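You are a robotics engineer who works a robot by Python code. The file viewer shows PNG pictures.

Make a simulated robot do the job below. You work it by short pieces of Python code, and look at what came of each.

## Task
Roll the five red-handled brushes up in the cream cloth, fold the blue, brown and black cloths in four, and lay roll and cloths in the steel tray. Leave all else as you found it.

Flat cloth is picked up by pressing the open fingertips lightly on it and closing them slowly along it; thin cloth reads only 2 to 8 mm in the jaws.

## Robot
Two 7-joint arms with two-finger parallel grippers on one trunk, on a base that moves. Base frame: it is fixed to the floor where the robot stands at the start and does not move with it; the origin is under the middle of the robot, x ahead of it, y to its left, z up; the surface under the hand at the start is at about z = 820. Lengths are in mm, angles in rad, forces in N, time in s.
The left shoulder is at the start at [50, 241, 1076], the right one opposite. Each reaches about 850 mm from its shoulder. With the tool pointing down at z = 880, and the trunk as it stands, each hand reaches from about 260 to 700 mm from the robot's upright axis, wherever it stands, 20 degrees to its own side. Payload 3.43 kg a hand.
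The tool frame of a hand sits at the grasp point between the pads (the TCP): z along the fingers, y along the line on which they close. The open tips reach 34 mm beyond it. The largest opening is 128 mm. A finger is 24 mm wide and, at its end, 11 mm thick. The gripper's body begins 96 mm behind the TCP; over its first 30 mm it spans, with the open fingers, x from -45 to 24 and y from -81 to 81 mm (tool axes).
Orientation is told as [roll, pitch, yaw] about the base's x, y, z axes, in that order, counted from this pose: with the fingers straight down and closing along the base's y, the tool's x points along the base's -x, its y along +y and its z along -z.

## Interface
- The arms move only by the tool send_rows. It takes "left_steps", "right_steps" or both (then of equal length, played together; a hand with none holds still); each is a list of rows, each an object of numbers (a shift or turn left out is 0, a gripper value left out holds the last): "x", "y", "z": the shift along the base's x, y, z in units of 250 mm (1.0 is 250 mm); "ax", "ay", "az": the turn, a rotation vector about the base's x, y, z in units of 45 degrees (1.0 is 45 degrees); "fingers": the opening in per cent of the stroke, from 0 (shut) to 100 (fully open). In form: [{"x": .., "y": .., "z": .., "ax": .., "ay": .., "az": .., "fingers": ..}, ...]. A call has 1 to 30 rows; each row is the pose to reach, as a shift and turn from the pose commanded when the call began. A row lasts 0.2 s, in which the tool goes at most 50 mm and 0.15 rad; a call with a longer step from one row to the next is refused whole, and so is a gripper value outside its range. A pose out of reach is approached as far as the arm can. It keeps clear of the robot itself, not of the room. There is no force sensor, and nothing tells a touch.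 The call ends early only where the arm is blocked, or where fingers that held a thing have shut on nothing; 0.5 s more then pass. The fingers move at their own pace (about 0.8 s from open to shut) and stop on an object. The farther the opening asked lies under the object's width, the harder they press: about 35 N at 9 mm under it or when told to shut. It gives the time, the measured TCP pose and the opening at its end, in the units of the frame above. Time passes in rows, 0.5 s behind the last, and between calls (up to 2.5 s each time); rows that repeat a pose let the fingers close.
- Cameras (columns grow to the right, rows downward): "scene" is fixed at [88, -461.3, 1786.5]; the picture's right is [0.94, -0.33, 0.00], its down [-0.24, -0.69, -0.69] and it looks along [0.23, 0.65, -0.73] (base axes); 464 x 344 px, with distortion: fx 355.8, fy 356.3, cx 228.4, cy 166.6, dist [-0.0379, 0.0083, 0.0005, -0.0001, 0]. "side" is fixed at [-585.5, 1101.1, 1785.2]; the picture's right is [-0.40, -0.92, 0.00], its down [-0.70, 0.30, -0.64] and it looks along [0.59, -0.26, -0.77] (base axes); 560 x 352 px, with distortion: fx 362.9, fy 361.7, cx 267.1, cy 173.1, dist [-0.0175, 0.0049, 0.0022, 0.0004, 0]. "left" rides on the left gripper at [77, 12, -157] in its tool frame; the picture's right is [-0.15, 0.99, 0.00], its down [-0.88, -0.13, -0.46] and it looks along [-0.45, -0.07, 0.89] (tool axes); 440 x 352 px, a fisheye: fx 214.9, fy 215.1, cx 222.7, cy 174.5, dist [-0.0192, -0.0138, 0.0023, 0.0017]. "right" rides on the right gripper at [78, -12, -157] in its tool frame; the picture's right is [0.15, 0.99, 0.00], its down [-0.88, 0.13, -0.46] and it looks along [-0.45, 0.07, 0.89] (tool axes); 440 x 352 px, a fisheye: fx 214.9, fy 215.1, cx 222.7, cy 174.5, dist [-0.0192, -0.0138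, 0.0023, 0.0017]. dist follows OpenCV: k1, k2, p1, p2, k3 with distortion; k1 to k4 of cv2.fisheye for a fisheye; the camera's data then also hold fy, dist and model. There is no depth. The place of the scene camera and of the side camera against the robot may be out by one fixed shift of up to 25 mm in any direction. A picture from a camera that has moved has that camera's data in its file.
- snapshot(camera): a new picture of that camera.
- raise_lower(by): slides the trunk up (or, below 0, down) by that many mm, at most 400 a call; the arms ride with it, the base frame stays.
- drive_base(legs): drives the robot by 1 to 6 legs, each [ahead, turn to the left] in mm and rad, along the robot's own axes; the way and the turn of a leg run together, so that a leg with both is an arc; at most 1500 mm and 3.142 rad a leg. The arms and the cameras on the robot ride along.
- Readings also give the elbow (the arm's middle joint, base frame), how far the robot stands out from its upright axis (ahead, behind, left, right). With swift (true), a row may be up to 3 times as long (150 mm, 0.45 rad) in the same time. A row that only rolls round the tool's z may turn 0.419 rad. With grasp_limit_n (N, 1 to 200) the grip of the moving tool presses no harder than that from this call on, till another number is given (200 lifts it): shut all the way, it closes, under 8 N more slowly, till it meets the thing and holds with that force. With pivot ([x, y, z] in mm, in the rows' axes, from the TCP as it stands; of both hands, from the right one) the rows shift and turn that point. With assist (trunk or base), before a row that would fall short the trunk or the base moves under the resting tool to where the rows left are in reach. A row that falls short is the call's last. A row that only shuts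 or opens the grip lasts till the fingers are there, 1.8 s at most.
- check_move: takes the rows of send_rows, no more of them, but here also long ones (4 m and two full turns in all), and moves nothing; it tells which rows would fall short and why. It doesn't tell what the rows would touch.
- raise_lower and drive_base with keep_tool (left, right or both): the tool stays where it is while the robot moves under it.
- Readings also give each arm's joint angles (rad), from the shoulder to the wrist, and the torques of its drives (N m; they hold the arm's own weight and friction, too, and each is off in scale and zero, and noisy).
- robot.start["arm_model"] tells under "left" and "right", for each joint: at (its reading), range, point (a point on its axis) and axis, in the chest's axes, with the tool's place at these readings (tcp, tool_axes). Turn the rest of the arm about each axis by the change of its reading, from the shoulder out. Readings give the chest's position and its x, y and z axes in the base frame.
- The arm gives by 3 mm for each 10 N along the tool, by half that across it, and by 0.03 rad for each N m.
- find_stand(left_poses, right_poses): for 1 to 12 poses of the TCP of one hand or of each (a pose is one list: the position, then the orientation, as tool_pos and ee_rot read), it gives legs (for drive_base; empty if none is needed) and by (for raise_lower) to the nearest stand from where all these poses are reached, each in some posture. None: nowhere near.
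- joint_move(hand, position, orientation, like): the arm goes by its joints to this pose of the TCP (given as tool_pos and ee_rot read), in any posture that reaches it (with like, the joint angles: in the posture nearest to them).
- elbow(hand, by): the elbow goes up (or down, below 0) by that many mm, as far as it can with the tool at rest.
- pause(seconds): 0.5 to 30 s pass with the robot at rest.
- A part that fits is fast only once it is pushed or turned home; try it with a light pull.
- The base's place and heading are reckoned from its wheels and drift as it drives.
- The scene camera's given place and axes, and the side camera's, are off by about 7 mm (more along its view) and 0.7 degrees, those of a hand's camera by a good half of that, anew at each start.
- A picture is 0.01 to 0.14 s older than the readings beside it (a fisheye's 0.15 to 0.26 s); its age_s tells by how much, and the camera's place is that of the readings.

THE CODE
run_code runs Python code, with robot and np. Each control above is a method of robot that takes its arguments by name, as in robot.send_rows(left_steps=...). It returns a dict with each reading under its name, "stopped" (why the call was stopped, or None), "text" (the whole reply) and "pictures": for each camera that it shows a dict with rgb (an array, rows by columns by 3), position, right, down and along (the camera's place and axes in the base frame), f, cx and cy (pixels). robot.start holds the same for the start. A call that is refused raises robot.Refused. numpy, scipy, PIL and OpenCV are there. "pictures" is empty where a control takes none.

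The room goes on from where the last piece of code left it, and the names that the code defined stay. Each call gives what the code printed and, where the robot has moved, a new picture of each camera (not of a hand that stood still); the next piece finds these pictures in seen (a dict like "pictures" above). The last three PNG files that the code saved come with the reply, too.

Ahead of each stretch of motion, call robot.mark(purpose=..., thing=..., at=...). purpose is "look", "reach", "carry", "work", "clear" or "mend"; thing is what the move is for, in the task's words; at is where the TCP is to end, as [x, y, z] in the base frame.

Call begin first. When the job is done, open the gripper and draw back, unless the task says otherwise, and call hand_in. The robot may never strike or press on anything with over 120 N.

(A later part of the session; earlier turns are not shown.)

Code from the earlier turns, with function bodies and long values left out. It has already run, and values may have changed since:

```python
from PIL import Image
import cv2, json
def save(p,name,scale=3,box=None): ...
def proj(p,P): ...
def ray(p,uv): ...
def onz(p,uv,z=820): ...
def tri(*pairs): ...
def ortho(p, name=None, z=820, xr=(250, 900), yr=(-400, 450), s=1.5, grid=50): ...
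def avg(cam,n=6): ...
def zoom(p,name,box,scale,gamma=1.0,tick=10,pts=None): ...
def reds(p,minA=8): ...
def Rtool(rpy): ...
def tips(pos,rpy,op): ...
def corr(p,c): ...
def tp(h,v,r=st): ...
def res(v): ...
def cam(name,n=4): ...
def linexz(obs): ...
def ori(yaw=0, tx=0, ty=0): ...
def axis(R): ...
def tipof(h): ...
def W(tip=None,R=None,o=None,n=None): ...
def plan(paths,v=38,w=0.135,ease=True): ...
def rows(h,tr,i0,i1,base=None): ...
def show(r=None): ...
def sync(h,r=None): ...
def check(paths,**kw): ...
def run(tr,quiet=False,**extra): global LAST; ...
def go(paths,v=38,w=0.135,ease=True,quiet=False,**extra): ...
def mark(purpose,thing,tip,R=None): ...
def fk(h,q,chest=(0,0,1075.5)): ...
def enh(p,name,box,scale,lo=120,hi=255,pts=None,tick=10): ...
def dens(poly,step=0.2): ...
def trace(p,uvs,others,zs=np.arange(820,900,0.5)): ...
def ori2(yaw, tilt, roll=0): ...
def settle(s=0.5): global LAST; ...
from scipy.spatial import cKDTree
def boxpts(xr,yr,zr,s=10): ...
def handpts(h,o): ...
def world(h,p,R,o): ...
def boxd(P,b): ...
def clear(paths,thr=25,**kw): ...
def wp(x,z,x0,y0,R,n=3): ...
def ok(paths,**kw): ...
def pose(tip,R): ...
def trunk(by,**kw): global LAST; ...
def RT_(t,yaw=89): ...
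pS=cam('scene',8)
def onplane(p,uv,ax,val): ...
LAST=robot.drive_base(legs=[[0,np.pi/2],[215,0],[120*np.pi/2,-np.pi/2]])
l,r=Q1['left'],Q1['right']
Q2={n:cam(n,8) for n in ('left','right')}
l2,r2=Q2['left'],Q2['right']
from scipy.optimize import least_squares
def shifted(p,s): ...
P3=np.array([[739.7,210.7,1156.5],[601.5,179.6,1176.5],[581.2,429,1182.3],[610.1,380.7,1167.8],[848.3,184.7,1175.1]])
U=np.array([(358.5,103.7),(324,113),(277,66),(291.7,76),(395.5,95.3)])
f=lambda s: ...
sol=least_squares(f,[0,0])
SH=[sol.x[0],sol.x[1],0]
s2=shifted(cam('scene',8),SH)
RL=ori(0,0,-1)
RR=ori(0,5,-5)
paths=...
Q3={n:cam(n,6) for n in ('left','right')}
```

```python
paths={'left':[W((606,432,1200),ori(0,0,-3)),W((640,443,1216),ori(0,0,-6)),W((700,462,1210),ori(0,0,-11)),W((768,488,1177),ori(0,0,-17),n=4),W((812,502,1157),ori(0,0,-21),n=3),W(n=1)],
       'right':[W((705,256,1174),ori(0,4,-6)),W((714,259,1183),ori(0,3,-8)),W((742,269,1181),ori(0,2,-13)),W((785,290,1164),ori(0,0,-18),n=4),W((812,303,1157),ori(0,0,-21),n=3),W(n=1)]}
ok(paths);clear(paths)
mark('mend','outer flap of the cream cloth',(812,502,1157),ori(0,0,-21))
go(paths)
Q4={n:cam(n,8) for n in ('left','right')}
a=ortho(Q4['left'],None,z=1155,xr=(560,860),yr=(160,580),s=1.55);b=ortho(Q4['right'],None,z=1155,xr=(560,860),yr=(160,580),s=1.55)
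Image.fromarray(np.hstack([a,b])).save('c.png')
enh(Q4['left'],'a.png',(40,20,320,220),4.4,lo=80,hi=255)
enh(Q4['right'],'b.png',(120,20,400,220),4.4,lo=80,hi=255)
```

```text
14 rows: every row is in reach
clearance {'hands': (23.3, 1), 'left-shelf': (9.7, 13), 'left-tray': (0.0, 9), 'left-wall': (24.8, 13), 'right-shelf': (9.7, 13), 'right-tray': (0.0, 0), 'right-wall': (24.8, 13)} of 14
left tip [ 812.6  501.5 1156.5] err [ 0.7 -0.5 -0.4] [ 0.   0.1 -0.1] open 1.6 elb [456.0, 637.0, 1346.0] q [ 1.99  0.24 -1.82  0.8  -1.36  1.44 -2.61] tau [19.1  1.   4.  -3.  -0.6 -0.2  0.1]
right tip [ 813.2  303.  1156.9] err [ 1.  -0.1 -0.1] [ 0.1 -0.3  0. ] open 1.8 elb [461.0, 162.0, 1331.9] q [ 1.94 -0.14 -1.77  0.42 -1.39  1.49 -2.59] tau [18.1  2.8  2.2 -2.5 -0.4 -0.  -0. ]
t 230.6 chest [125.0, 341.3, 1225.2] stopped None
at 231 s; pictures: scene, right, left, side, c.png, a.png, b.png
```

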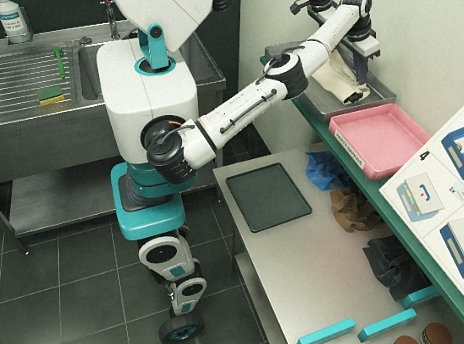

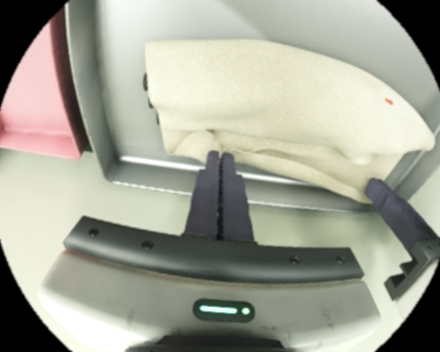

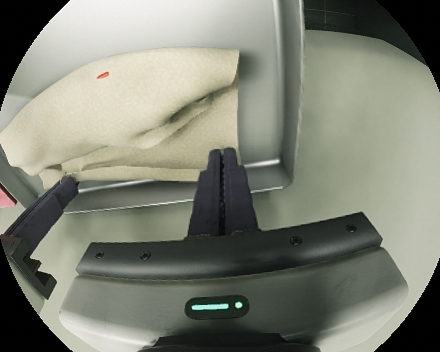

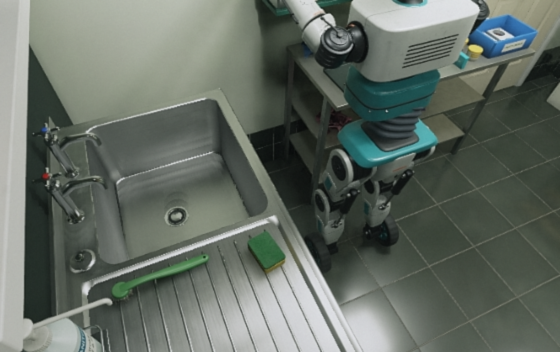

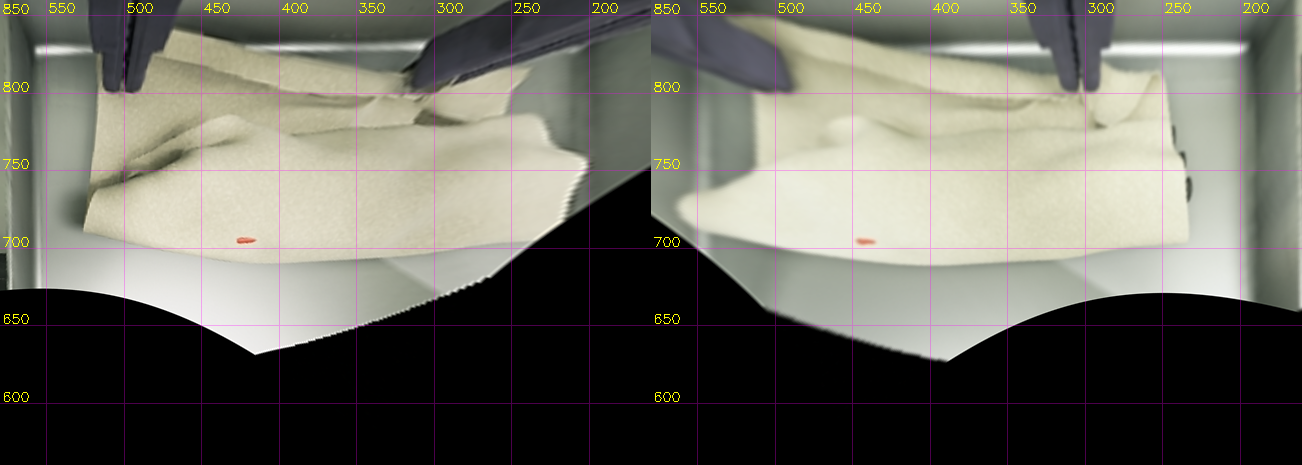

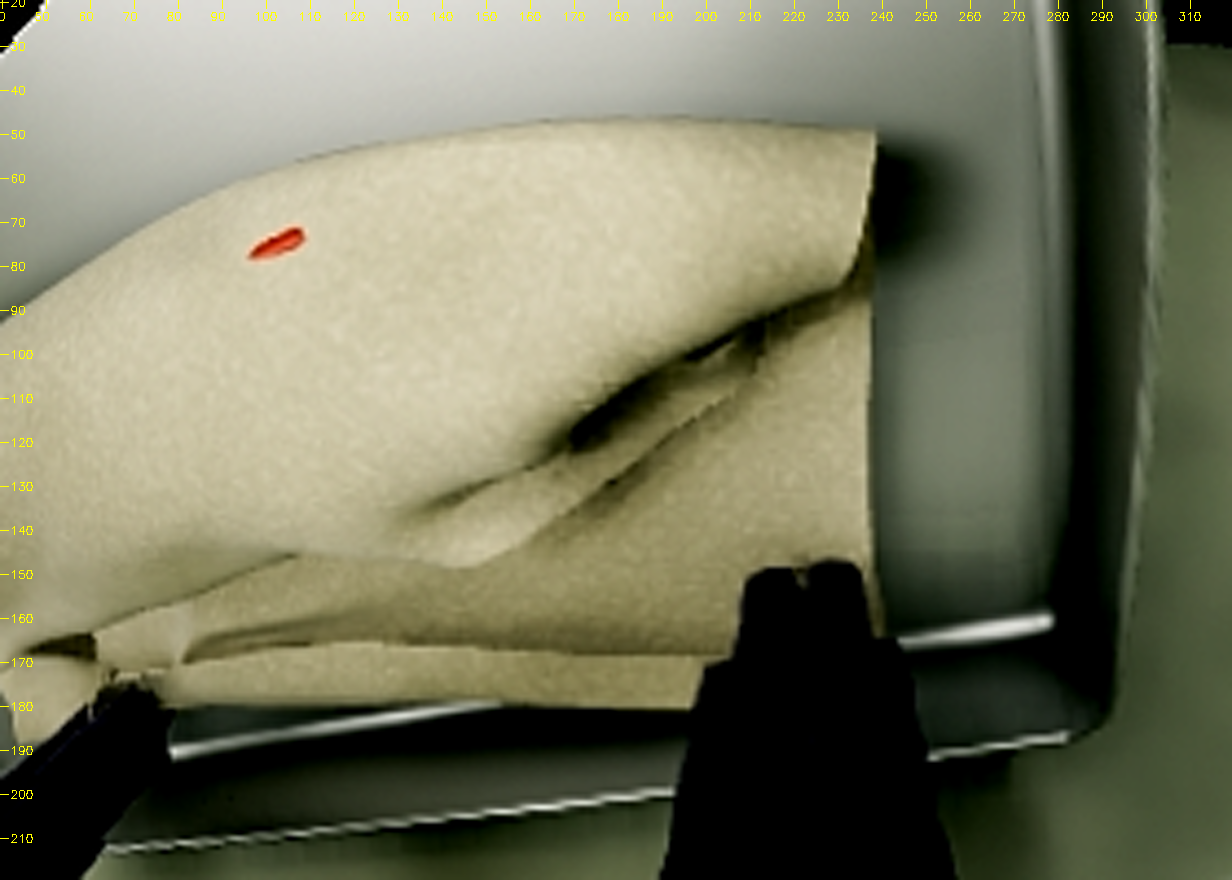

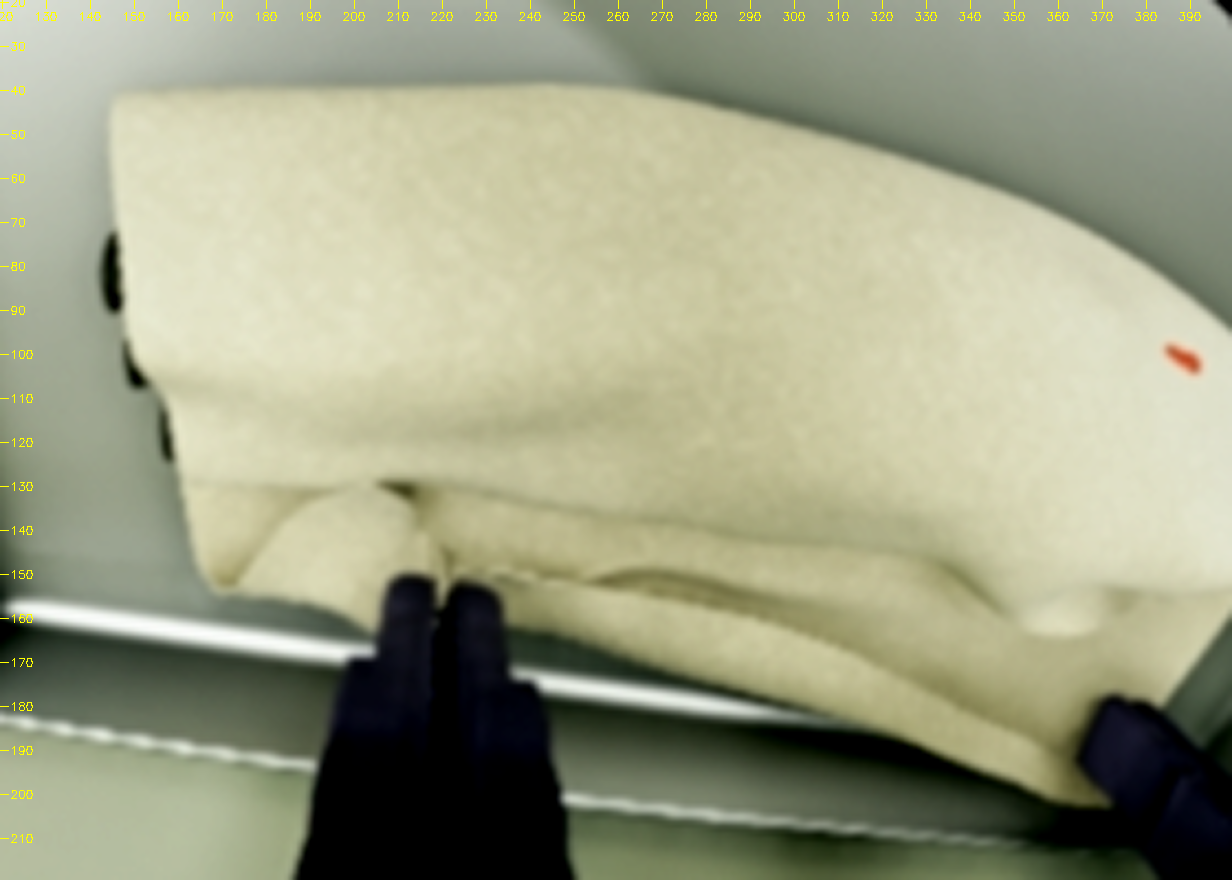

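```python
paths={'left':[W((813,502,1156),o=26,n=3),W((803,495,1195),ori(0,0,-19),32),W((778,462,1215),ori(0,0,-15),38),W(n=1)],
       'right':[W((813,303,1156),o=26,n=3),W((803,295,1195),ori(0,0,-19),32),W((775,266,1210),ori(0,0,-15),38),W(n=1)]}
ok(paths);clear(paths)
mark('mend','inner flap of the cream cloth',(778,462,1215),ori(0,0,-15))
go(paths)
Q5={n:cam(n,8) for n in ('left','right')};Q5['scene']=shifted(cam('scene',8),SH)
a=ortho(Q5['left'],None,z=1155,xr=(620,860),yr=(180,560),s=1.7);b=ortho(Q5['right'],None,z=1155,xr=(620,860),yr=(180,560),s=1.7)
Image.fromarray(np.hstack([a,b])).save('c.png')
enh(Q5['left'],'a.png',(60,50,300,220),5,lo=100,hi=255)
enh(Q5['right'],'b.png',(160,50,420,220),4.8,lo=100,hi=255)
```

```text
8 rows: right hand would fall short: row 5 (row 5: the arm is stretched; short by 21.0 mm and 0.017 rad; another posture of the arm reaches the last pose; with assist the robot looks for a place from which the rows are in reach)
Traceback (most recent call last):
  File "code81", line 3, in <module>
    ok(paths);clear(paths)
    ~~^^^^^^^
  File "code53", line 3, in ok
    r=check(paths,**kw);assert r.get('every row is in reach') is not None or 'every row is in reach' in r['text']
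                               ^^^^^^^^^^^^^^^^^^^^^^^^^^^^^^^^^^^^^^^^^^^^^^^^^^^^^^^^^^^^^^^^^^^^^^^^^^^^^^^^^^
AssertionError
at 231 s; pictures: scene, side
```

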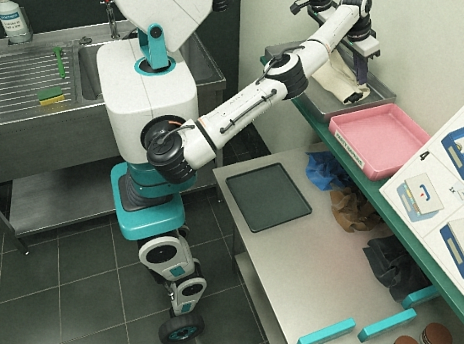

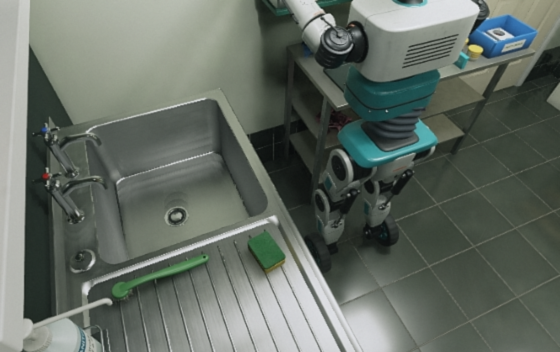

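```python
paths={'left':[W((813,502,1156),o=26,n=3),W((802,495,1195),ori(0,0,-22),32),W((778,462,1215),ori(0,0,-19),38),W(n=1)],
       'right':[W((813,303,1156),o=26,n=3),W((802,293,1195),ori(0,0,-24),32),W((775,266,1210),ori(0,0,-20),38),W(n=1)]}
ok(paths);clear(paths)
mark('mend','inner flap of the cream cloth',(778,462,1215),ori(0,0,-19))
go(paths)
Q5={n:cam(n,8) for n in ('left','right')};Q5['scene']=shifted(cam('scene',8),SH)
a=ortho(Q5['left'],None,z=1155,xr=(620,860),yr=(180,560),s=1.7);b=ortho(Q5['right'],None,z=1155,xr=(620,860),yr=(180,560),s=1.7)
Image.fromarray(np.hstack([a,b])).save('c.png')
enh(Q5['left'],'a.png',(60,50,300,220),5,lo=100,hi=255)
enh(Q5['right'],'b.png',(160,50,420,220),4.8,lo=100,hi=255)
```

```text
8 rows: every row is in reach
clearance {'hands': (28.4, 6), 'left-shelf': (8.7, 2), 'left-tray': (0.0, 0), 'left-wall': (23.8, 2), 'right-shelf': (8.7, 2), 'right-tray': (0.0, 0), 'right-wall': (23.8, 2)} of 8
left tip [ 778.5  461.7 1214.7] err [ 0.6 -0.2 -0.2] [-0.2  0.2 -0.2] open 38.3 elb [446.0, 607.0, 1374.0] q [ 2.09  0.14 -1.77  0.73 -1.32  1.59 -2.57] tau [17.4  1.1  3.9 -2.3 -0.1 -0.4  0. ]
right tip [ 775.1  266.  1210.2] err [ 0.1 -0.1  0.3] [ 0.2  0.  -0. ] open 38.5 elb [448.0, 100.0, 1375.0] q [ 2.09  0.07 -1.78  0.73 -1.31  1.56 -2.49] tau [16.3  1.2  3.9 -3.  -0.1 -0.2 -0. ]
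t 234.5 chest [125.1, 341.5, 1225.4] stopped None
at 235 s; pictures: scene, right, left, side, c.png, a.png, b.png
```

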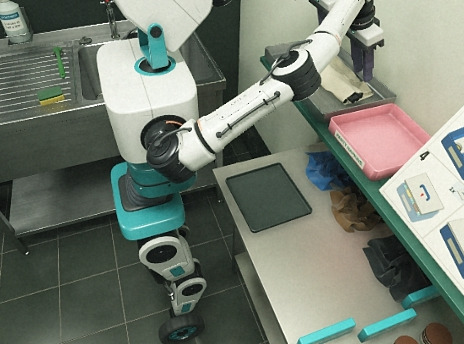

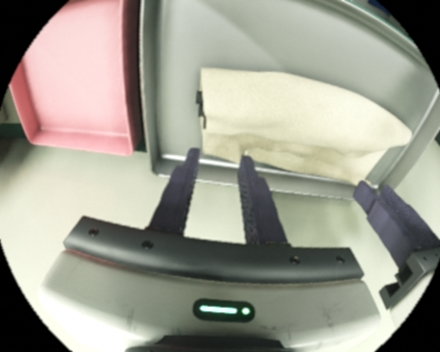

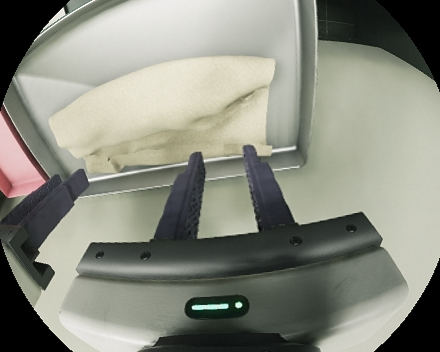

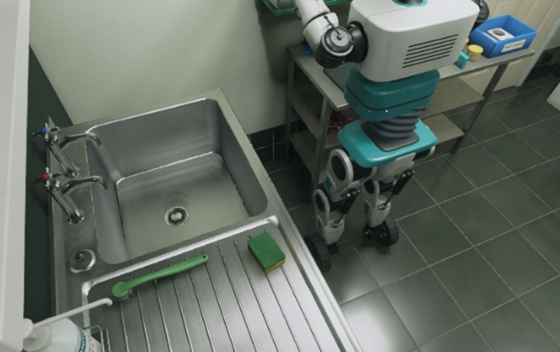

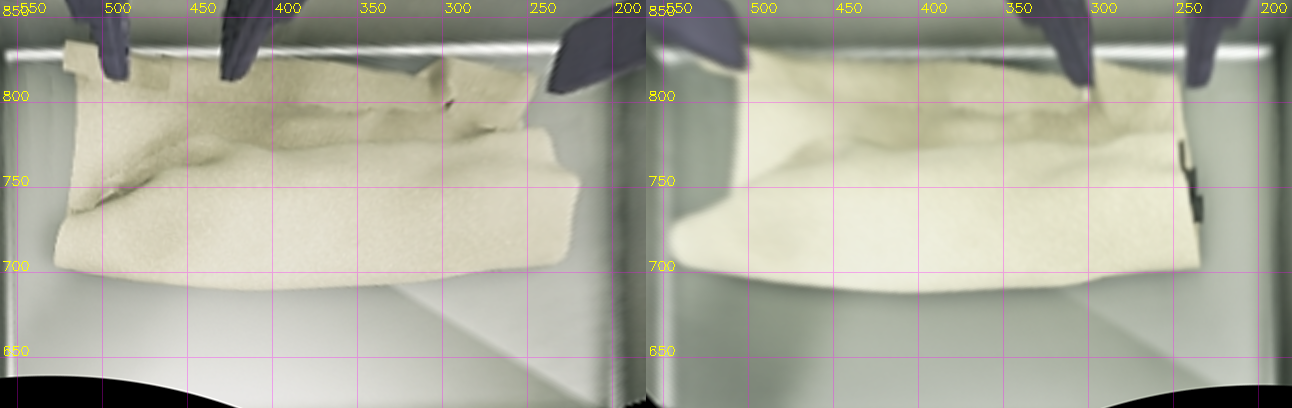

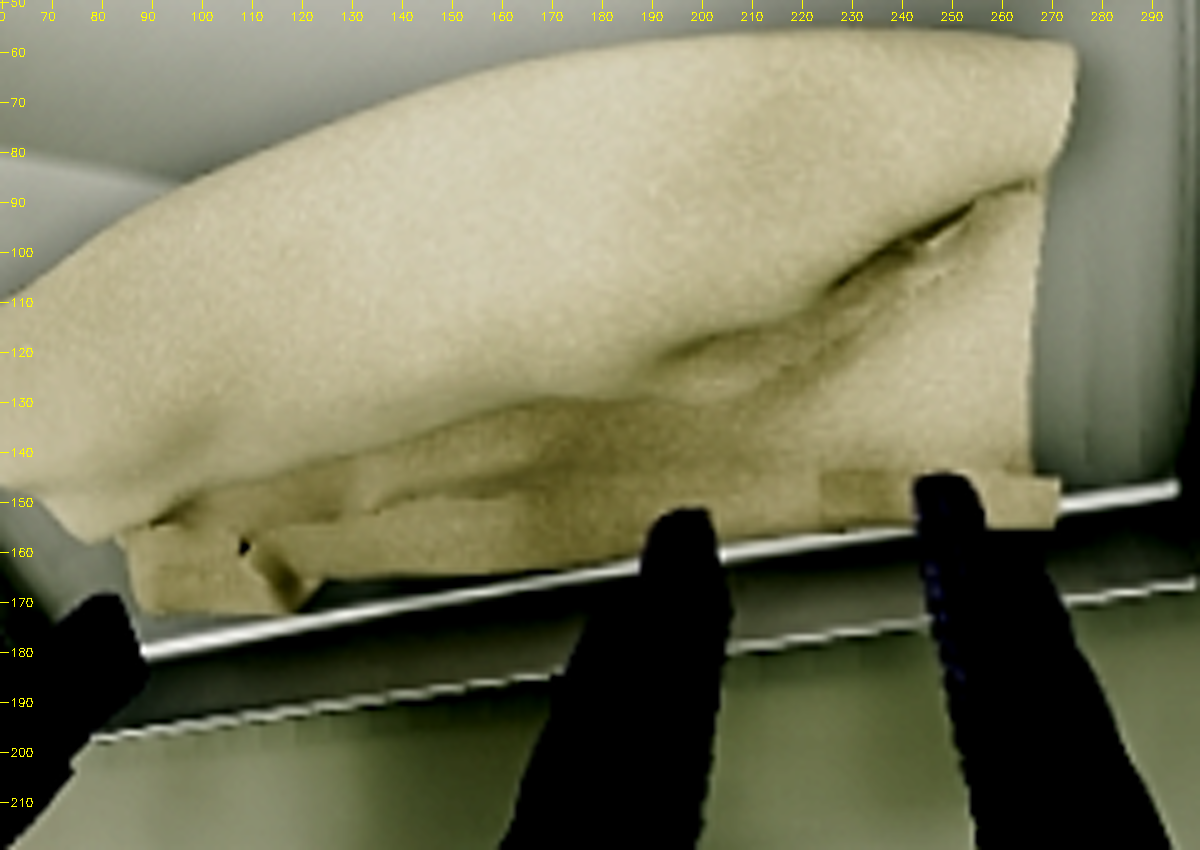

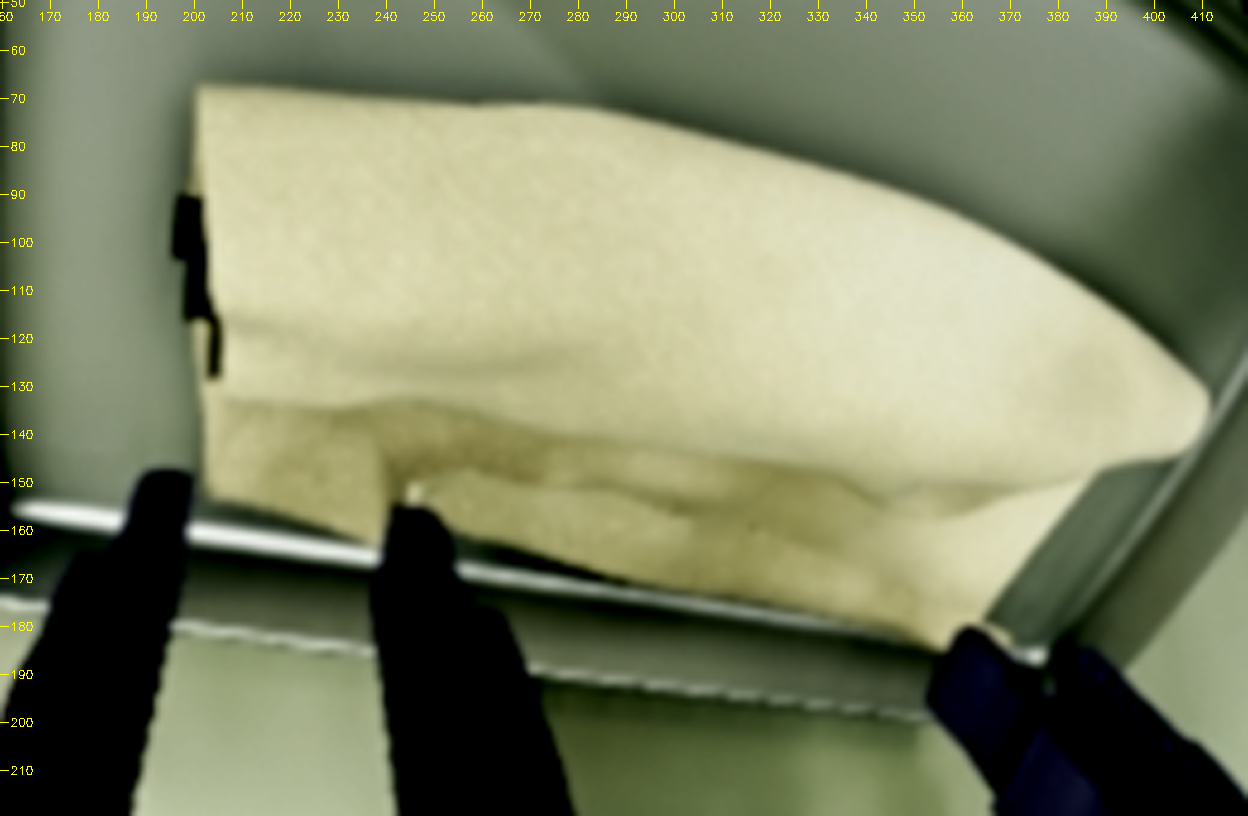

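```python
l5,r5,s5=Q5['left'],Q5['right'],Q5['scene'];l4,r4=Q4['left'],Q4['right']
zoom(s5,'a.png',(320,65,385,110),16,gamma=0.8,tick=5)
enh(l5,'b.png',(35,85,135,180),10,lo=100,hi=245)
enh(r5,'c.png',(180,55,270,165),9,lo=60,hi=245)
print('R corner',tri((l5,(77,158.5)),(r5,(205,132.5))))
print('R ridge',tri((l5,(57,146)),(r5,(203,112))))
print('L loop top',tri((l5,(274,70)),(r5,(412,136))))
```

```text
R corner (array([ 780.2,  247.3, 1160.7]), [1.0, 1.0])
R ridge (array([ 741.5,  243.6, 1178.2]), [0.1, 0.1])
L loop top (array([ 707.1,  522.5, 1173.3]), [3.2, 3.2])
at 235 s; pictures: a.png, b.png, c.png
```

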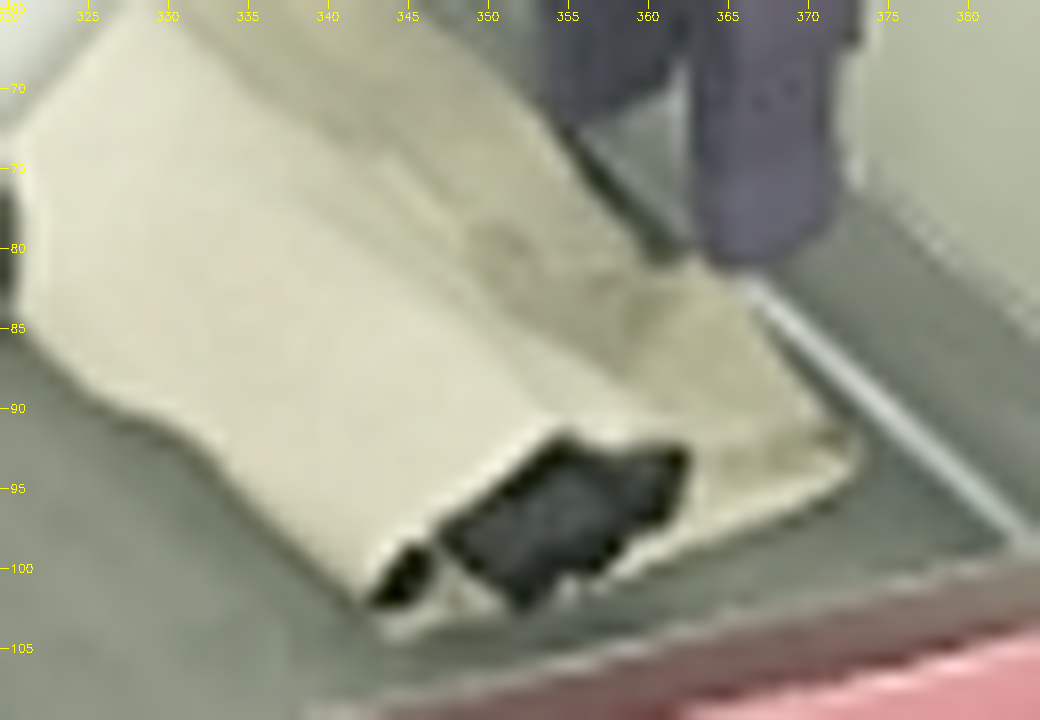

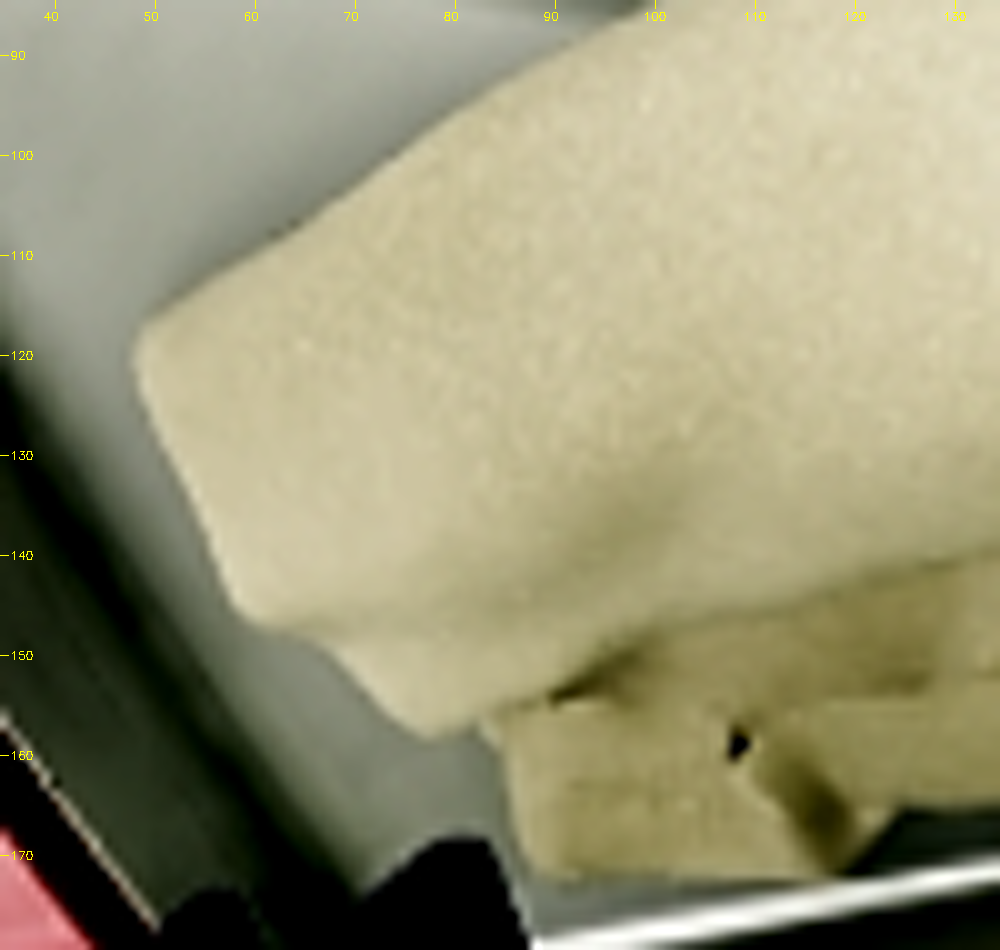

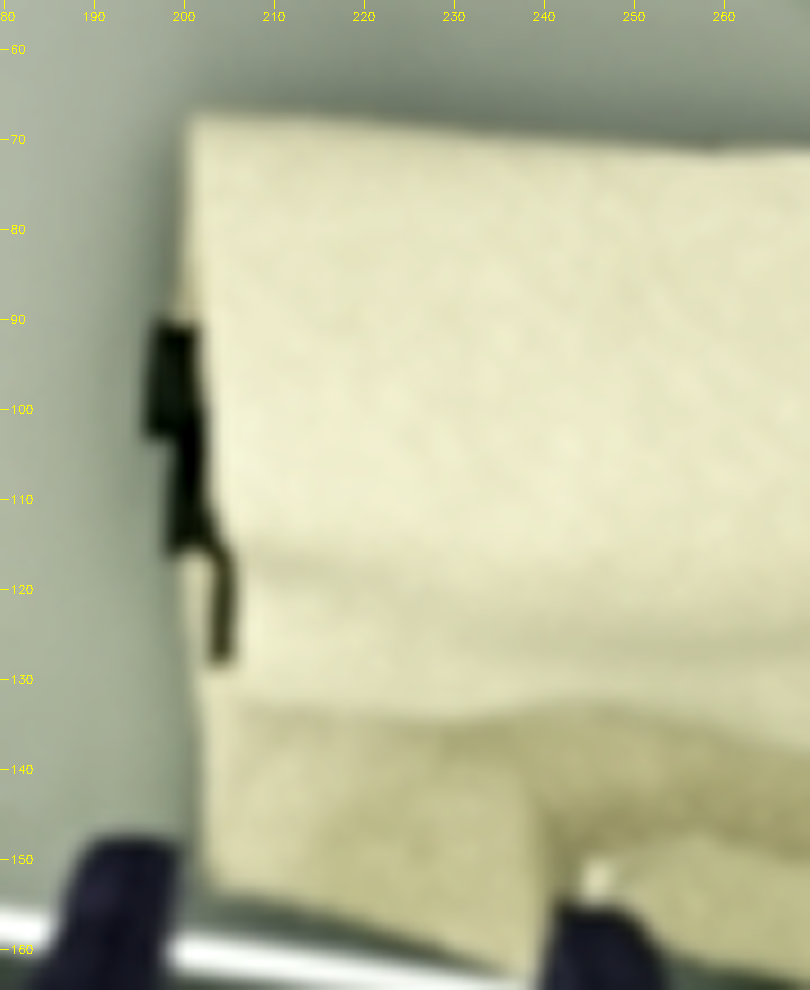

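```python
enh(l5,'a.png',(185,45,290,150),9,lo=110,hi=245,tick=5)
enh(r5,'b.png',(335,95,425,185),10,lo=110,hi=250,tick=5)
def ony(p,uv,y): 
    d=ray(p,uv);return (p['position']+d*(y-p['position'][1])/d[1]).round(1)
for y in (516,521):
    print(y,[tuple(ony(r5,uv,y)[[0,2]]) for uv in [(400,119),(408,127),(411.5,133),(411,139),(407,144),(398,145.5),(390,147)]])
for z in (1146,1160,1175): print(z,[tuple(onz(l5,uv,z).round(0)[:2]) for uv in [(274,59),(275,65),(272,76),(269,83),(267.5,87),(267,100),(265.5,140)]])
```

```text
516 [(np.float64(699.5), np.float64(1140.0)), (np.float64(698.1), np.float64(1161.7)), (np.float64(699.9), np.float64(1173.2)), (np.float64(706.6), np.float64(1178.3)), (np.float64(716.9), np.float64(1177.2)), (np.float64(730.9), np.float64(1164.5)), (np.float64(744.3), np.float64(1152.8))]
521 [(np.float64(700.8), np.float64(1135.7)), (np.float64(699.3), np.float64(1157.9)), (np.float64(701.2), np.float64(1169.6)), (np.float64(708.0), np.float64(1174.8)), (np.float64(718.5), np.float64(1173.7)), (np.float64(732.8), np.float64(1160.7)), (np.float64(746.4), np.float64(1148.8))]
1146 [(np.float64(707.0), np.float64(530.0)), (np.float64(714.0), np.float64(531.0)), (np.float64(727.0), np.float64(527.0)), (np.float64(735.0), np.float64(523.0)), (np.float64(740.0), np.float64(521.0)), (np.float64(757.0), np.float64(520.0)), (np.float64(816.0), np.float64(517.0))]
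1160 [(np.float64(703.0), np.float64(527.0)), (np.float64(710.0), np.float64(527.0)), (np.float64(722.0), np.float64(524.0)), (np.float64(730.0), np.float64(520.0)), (np.float64(734.0), np.float64(518.0)), (np.float64(750.0), np.float64(517.0)), (np.float64(805.0), np.float64(514.0))]
1175 [(np.float64(698.0), np.float64(523.0)), (np.float64(705.0), np.float64(523.0)), (np.float64(716.0), np.float64(520.0)), (np.float64(723.0), np.float64(517.0)), (np.float64(728.0), np.float64(515.0)), (np.float64(742.0), np.float64(514.0)), (np.float64(794.0), np.float64(511.0))]
at 235 s; pictures: a.png, b.png
```

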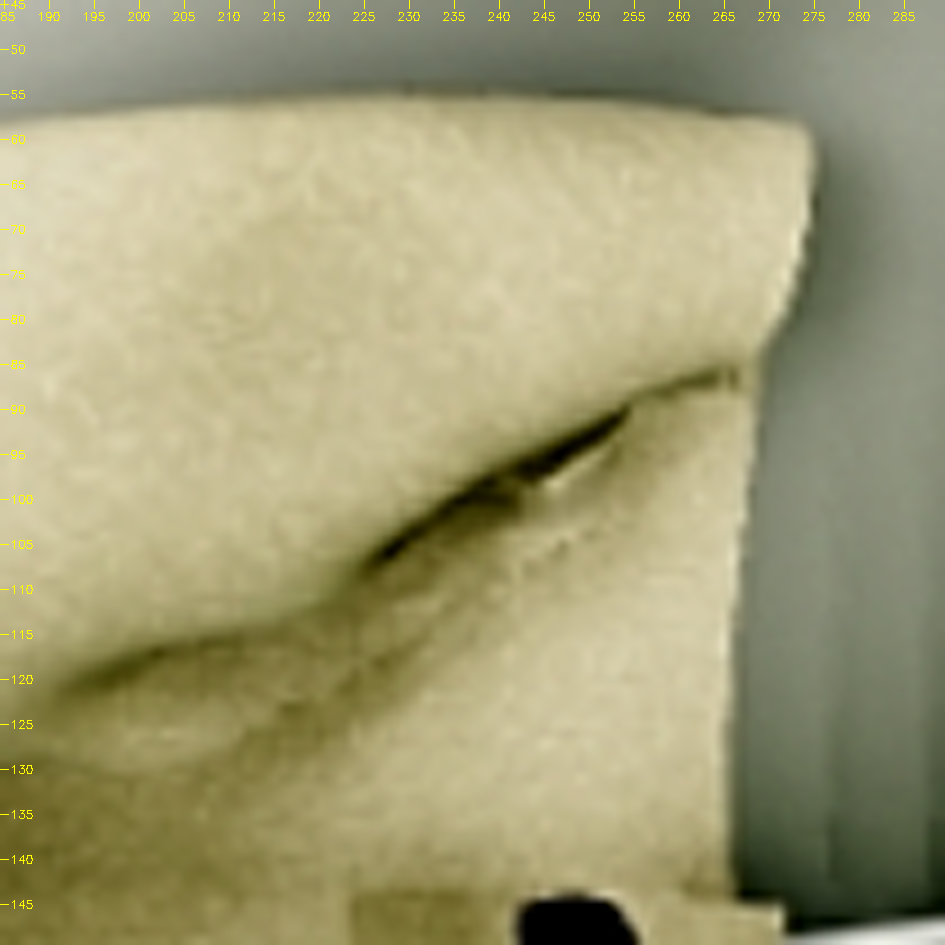

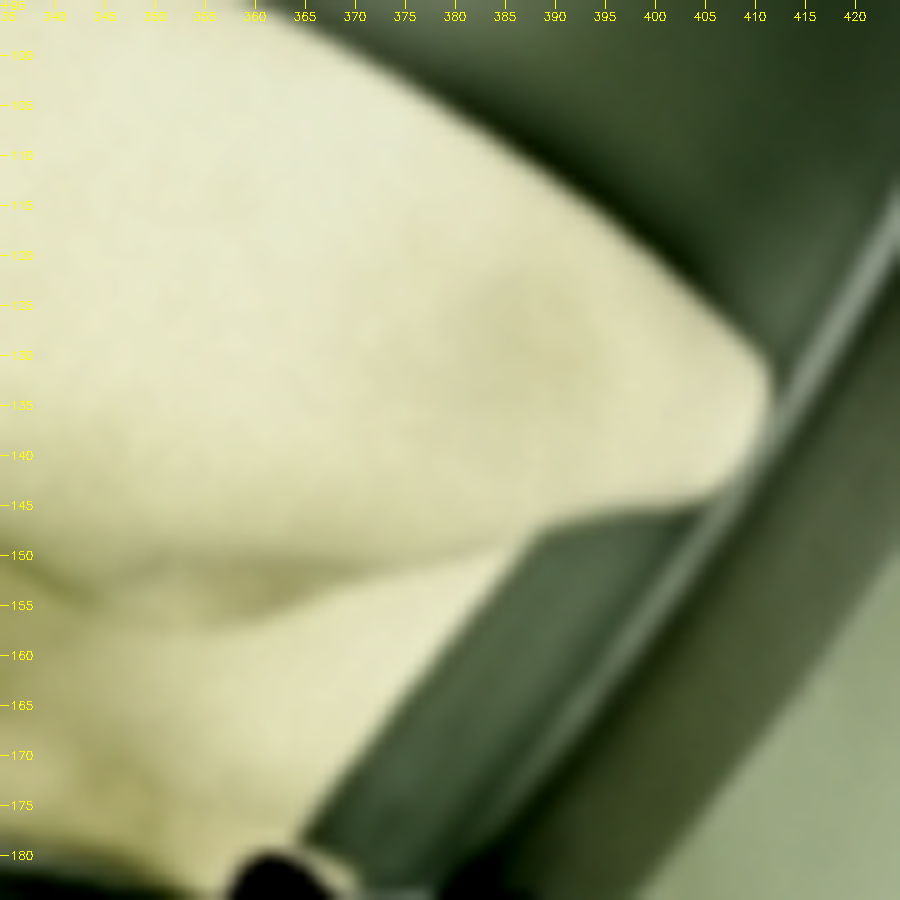

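```python
def hp(p,sig=6,gain=5):
    g=p['rgb'].astype(np.float32);d=g-cv2.GaussianBlur(g,(0,0),sig);q=dict(p);q['rgb']=np.clip(128+gain*d,0,255).astype(np.uint8);return q
l5=cam('left',24);r5=cam('right',24)
zoom(hp(l5),'a.png',(70,75,280,180),5.8,tick=10)
zoom(hp(r5),'b.png',(190,100,410,195),5.6,tick=10)
for a,b in [((203,130.5),(355,157)),((200,130.5),(350,157)),((207,130.5),(358,156.5)),((168,129),(330,147))]: print(tri((l5,a),(r5,b)))
```

```text
(array([ 767.9,  442.9, 1172.5]), [2.3, 2.3])
(array([ 771.7,  438.7, 1167.8]), [1.2, 1.2])
(array([ 767. ,  447.4, 1173. ]), [3.5, 3.5])
(array([ 765.1,  402.2, 1164.5]), [0.5, 0.5])
at 235 s; pictures: a.png, b.png
```

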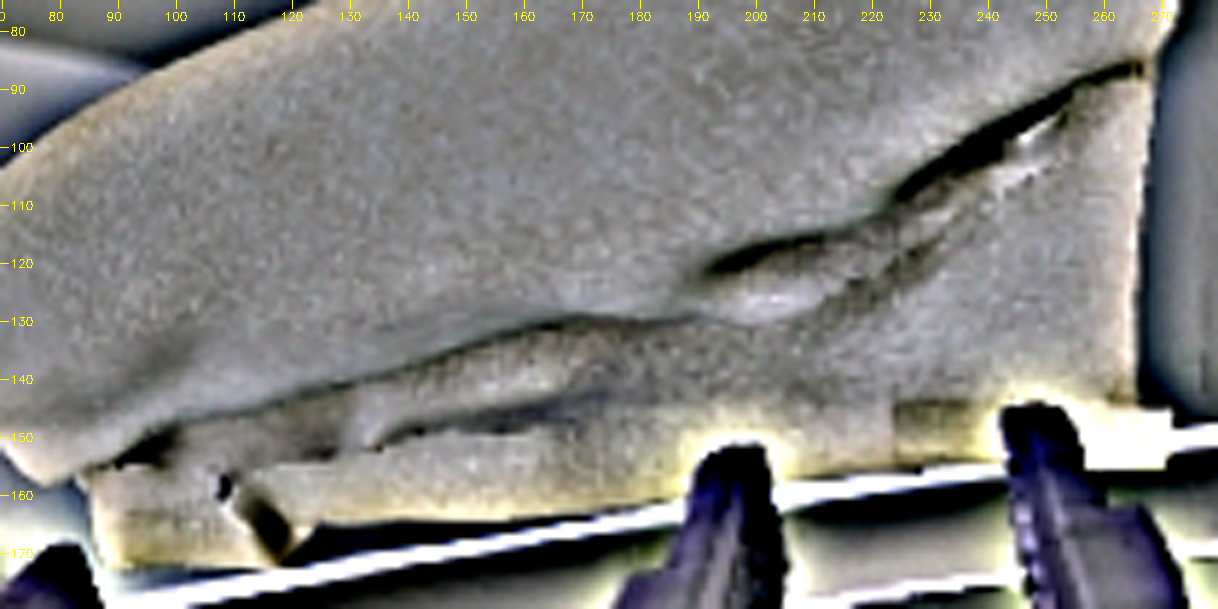

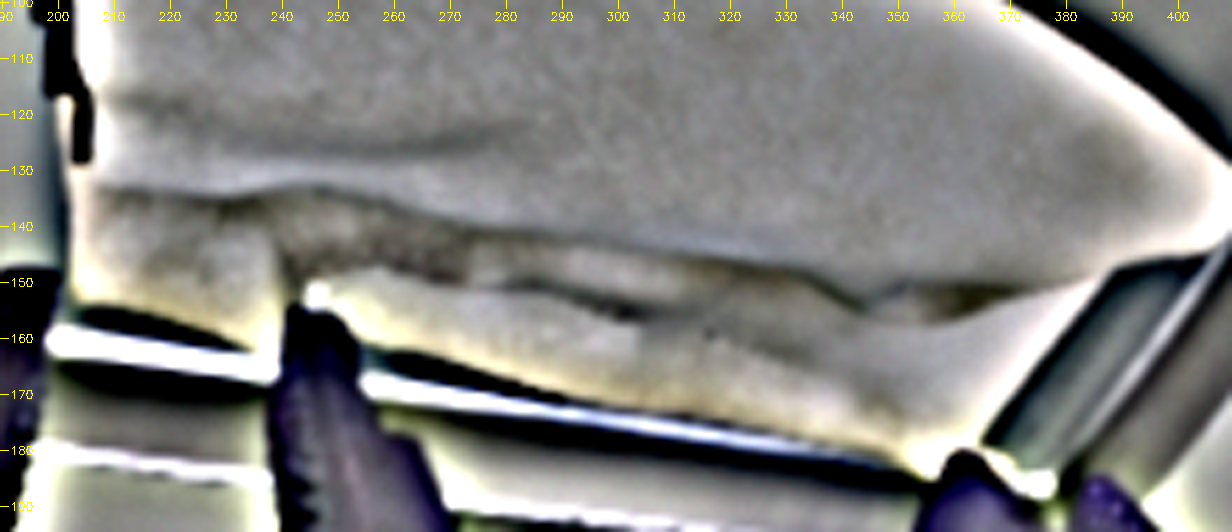

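```python
def dense(P,n=200):
    P=np.array(P,float);s=np.r_[0,np.cumsum(np.linalg.norm(np.diff(P,axis=0),axis=1))];t=np.linspace(0,s[-1],n);return np.stack([np.interp(t,s,P[:,i]) for i in range(2)],1)
def match(pa,A,pb,B,zr=(1135,1200)):
    Bd=dense(B)
    for a in A:
        zs=np.arange(zr[0],zr[1],0.5);X=np.array([onz(pa,a,z) for z in zs]);U=proj(pb,X)
        d=cKDTree(Bd).query(U)[0];i=d.argmin();good=zs[d<d[i]+0.5]
        print(a,X[i].round(1),'miss',d[i].round(1),'zrange',good.min(),good.max())
match(l5,[(188,129),(200,130.5),(208,129),(215,125),(222,119),(230,113.5),(240,107),(250,101)],r5,[(330,147),(337,150),(343,154),(350,157),(355,157.3),(360,156.5),(365,154.5),(370,152.5),(378,151),(384,149.5)])
print('Q4 views');
match(l4,[(135,147),(145,148.5),(152,146),(160,141),(170,135),(180,128),(195,117),(205,111)],r4,[(330,146),(340,150),(350,160),(357,163),(364,163.5),(372,160),(376,156),(385,156)])
s5=shifted(cam('scene',24),SH);zoom(hp(s5,4,4),'a.png',(305,45,385,110),14,tick=5,pts=[[771,440,1166],[750,480,1152],[765,402,1164],[780,247,1161],[777,320,1160]])
```

```text
(188, 129) [ 768.7  425.6 1167.5] miss 0.0 zrange 1164.5 1184.5
(200, 130.5) [ 773.   438.6 1168. ] miss 1.7 zrange 1159.5 1172.0
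(208, 129) [ 778.5  446.7 1159. ] miss 1.1 zrange 1150.0 1163.0
(215, 125) [ 774.1  455.7 1159.5] miss 0.1 zrange 1157.0 1162.0
(222, 119) [ 766.3  464.9 1161.5] miss 0.1 zrange 1160.0 1163.0
(230, 113.5) [ 762.4  474.7 1158.5] miss 0.1 zrange 1157.0 1160.0
(240, 107) [ 755.5  486.6 1159. ] miss 0.1 zrange 1156.5 1161.0
(250, 101) [ 749.7  498.3 1158.5] miss 0.1 zrange 1156.5 1160.0
Q4 views
(135, 147) [ 773.7  428.  1166.5] miss 0.1 zrange 1165.5 1178.5
(145, 148.5) [ 776.   437.6 1168.5] miss 1.8 zrange 1165.5 1171.0
(152, 146) [ 778.5  442.4 1163.5] miss 0.7 zrange 1160.0 1166.0
(160, 141) [ 787.8  443.8 1145.5] miss 0.1 zrange 1144.5 1165.0
(170, 135) [ 772.9  460.7 1160. ] miss 0.2 zrange 1159.5 1161.0
(180, 128) [ 771.   469.8 1155. ] miss 0.2 zrange 1154.0 1155.5
(195, 117) [ 763.6  484.7 1153.5] miss 1.5 zrange 1151.5 1155.0
(205, 111) [ 764.1  493.  1145.5] miss 4.8 zrange 1142.5 1148.5
at 235 s; pictures: a.png
```

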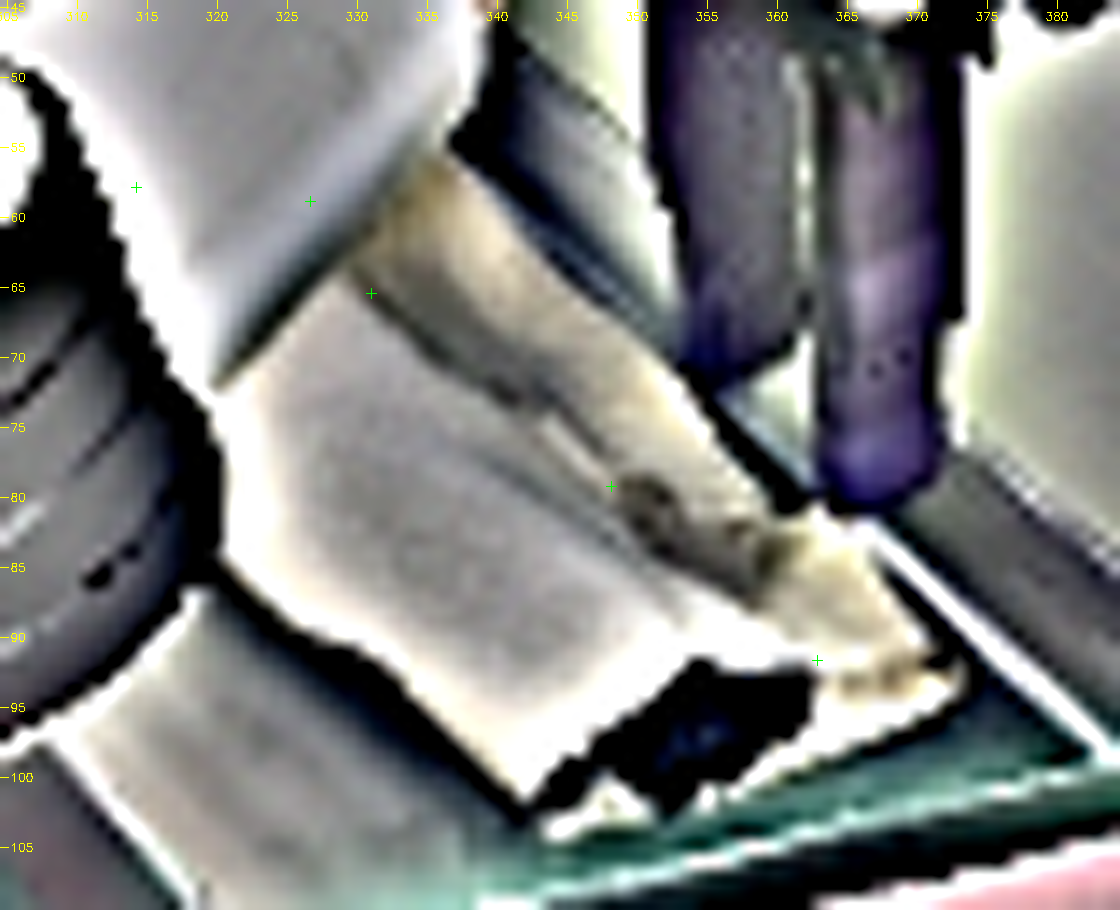

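```python
RL=ori(28,0,-12)
paths={'left':[W((757,477,1182),RL,32),W((754,478,1153),n=3),W(o=0,n=5),W(n=1)]}
ok(paths);clear(paths)
mark('mend','inner flap of the cream cloth',(754,478,1153),RL)
go(paths)
if 0.8<LAST['left_opening']<2.9:
    paths={'left':[W((752,479,1180),ori(22,0,-12)),W((735,482,1212),ori(12,0,-10)),W((712,485,1228),ori(6,0,-9),n=2),W(n=1)]}
    ok(paths);clear(paths);go(paths)
Q6={n:cam(n,10) for n in ('left','right')};Q6['scene']=shifted(cam('scene',10),SH)
enh(Q6['left'],'a.png',(40,70,300,240),4.6,lo=80,hi=255)
enh(Q6['right'],'b.png',(160,50,440,220),4.4,lo=80,hi=255)
zoom(Q6['scene'],'c.png',(300,35,390,110),12,gamma=0.9,tick=5)
```

```text
13 rows: every row is in reach
clearance {'hands': (28.5, 0), 'left-shelf': (5.2, 6), 'left-tray': (0.0, 3)} of 13
left tip [ 754.5  477.5 1153. ] err [ 0.6 -0.4  0. ] [-0.1  0.   0.2] open 1.4 elb [452.0, 638.0, 1354.0] q [ 2.02  0.24 -1.8   0.89 -1.28  1.59 -2.03] tau [17.9  0.6  4.7 -2.4 -0.1 -0.2  0.1]
right tip [ 775.4  265.4 1210. ] err [ 0.4 -0.6  0.1] [ 0.1  0.  -0.1] open 38.5 elb [448.0, 100.0, 1375.0] q [ 2.09  0.06 -1.78  0.73 -1.31  1.56 -2.5 ] tau [16.9  1.5  3.9 -2.6 -0.1 -0.2  0. ]
t 243.2 chest [125.0, 341.3, 1225.4] stopped None
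6 rows: every row is in reach
clearance {'hands': (42.2, 0), 'left-tray': (0.0, 0)} of 6
left tip [ 712.4  485.3 1227.8] err [ 0.4  0.4 -0.2] [-0.1  0.1 -0.1] open 1.4 elb [433.0, 637.0, 1389.0] q [ 2.14  0.24 -1.76  0.85 -1.21  1.77 -2.43] tau [16.5 -0.3  4.2 -2.8 -0.1  0.   0. ]
right tip [ 775.5  265.6 1209.9] err [ 0.5 -0.4 -0. ] [ 0.1  0.  -0.1] open 38.5 elb [448.0, 100.0, 1375.0] q [ 2.09  0.06 -1.78  0.73 -1.31  1.56 -2.5 ] tau [16.9  1.8  3.9 -2.6 -0.1 -0.2 -0. ]
t 244.7 chest [125.1, 341.4, 1225.5] stopped None
at 245 s; pictures: scene, left, side, a.png, b.png, c.png
```

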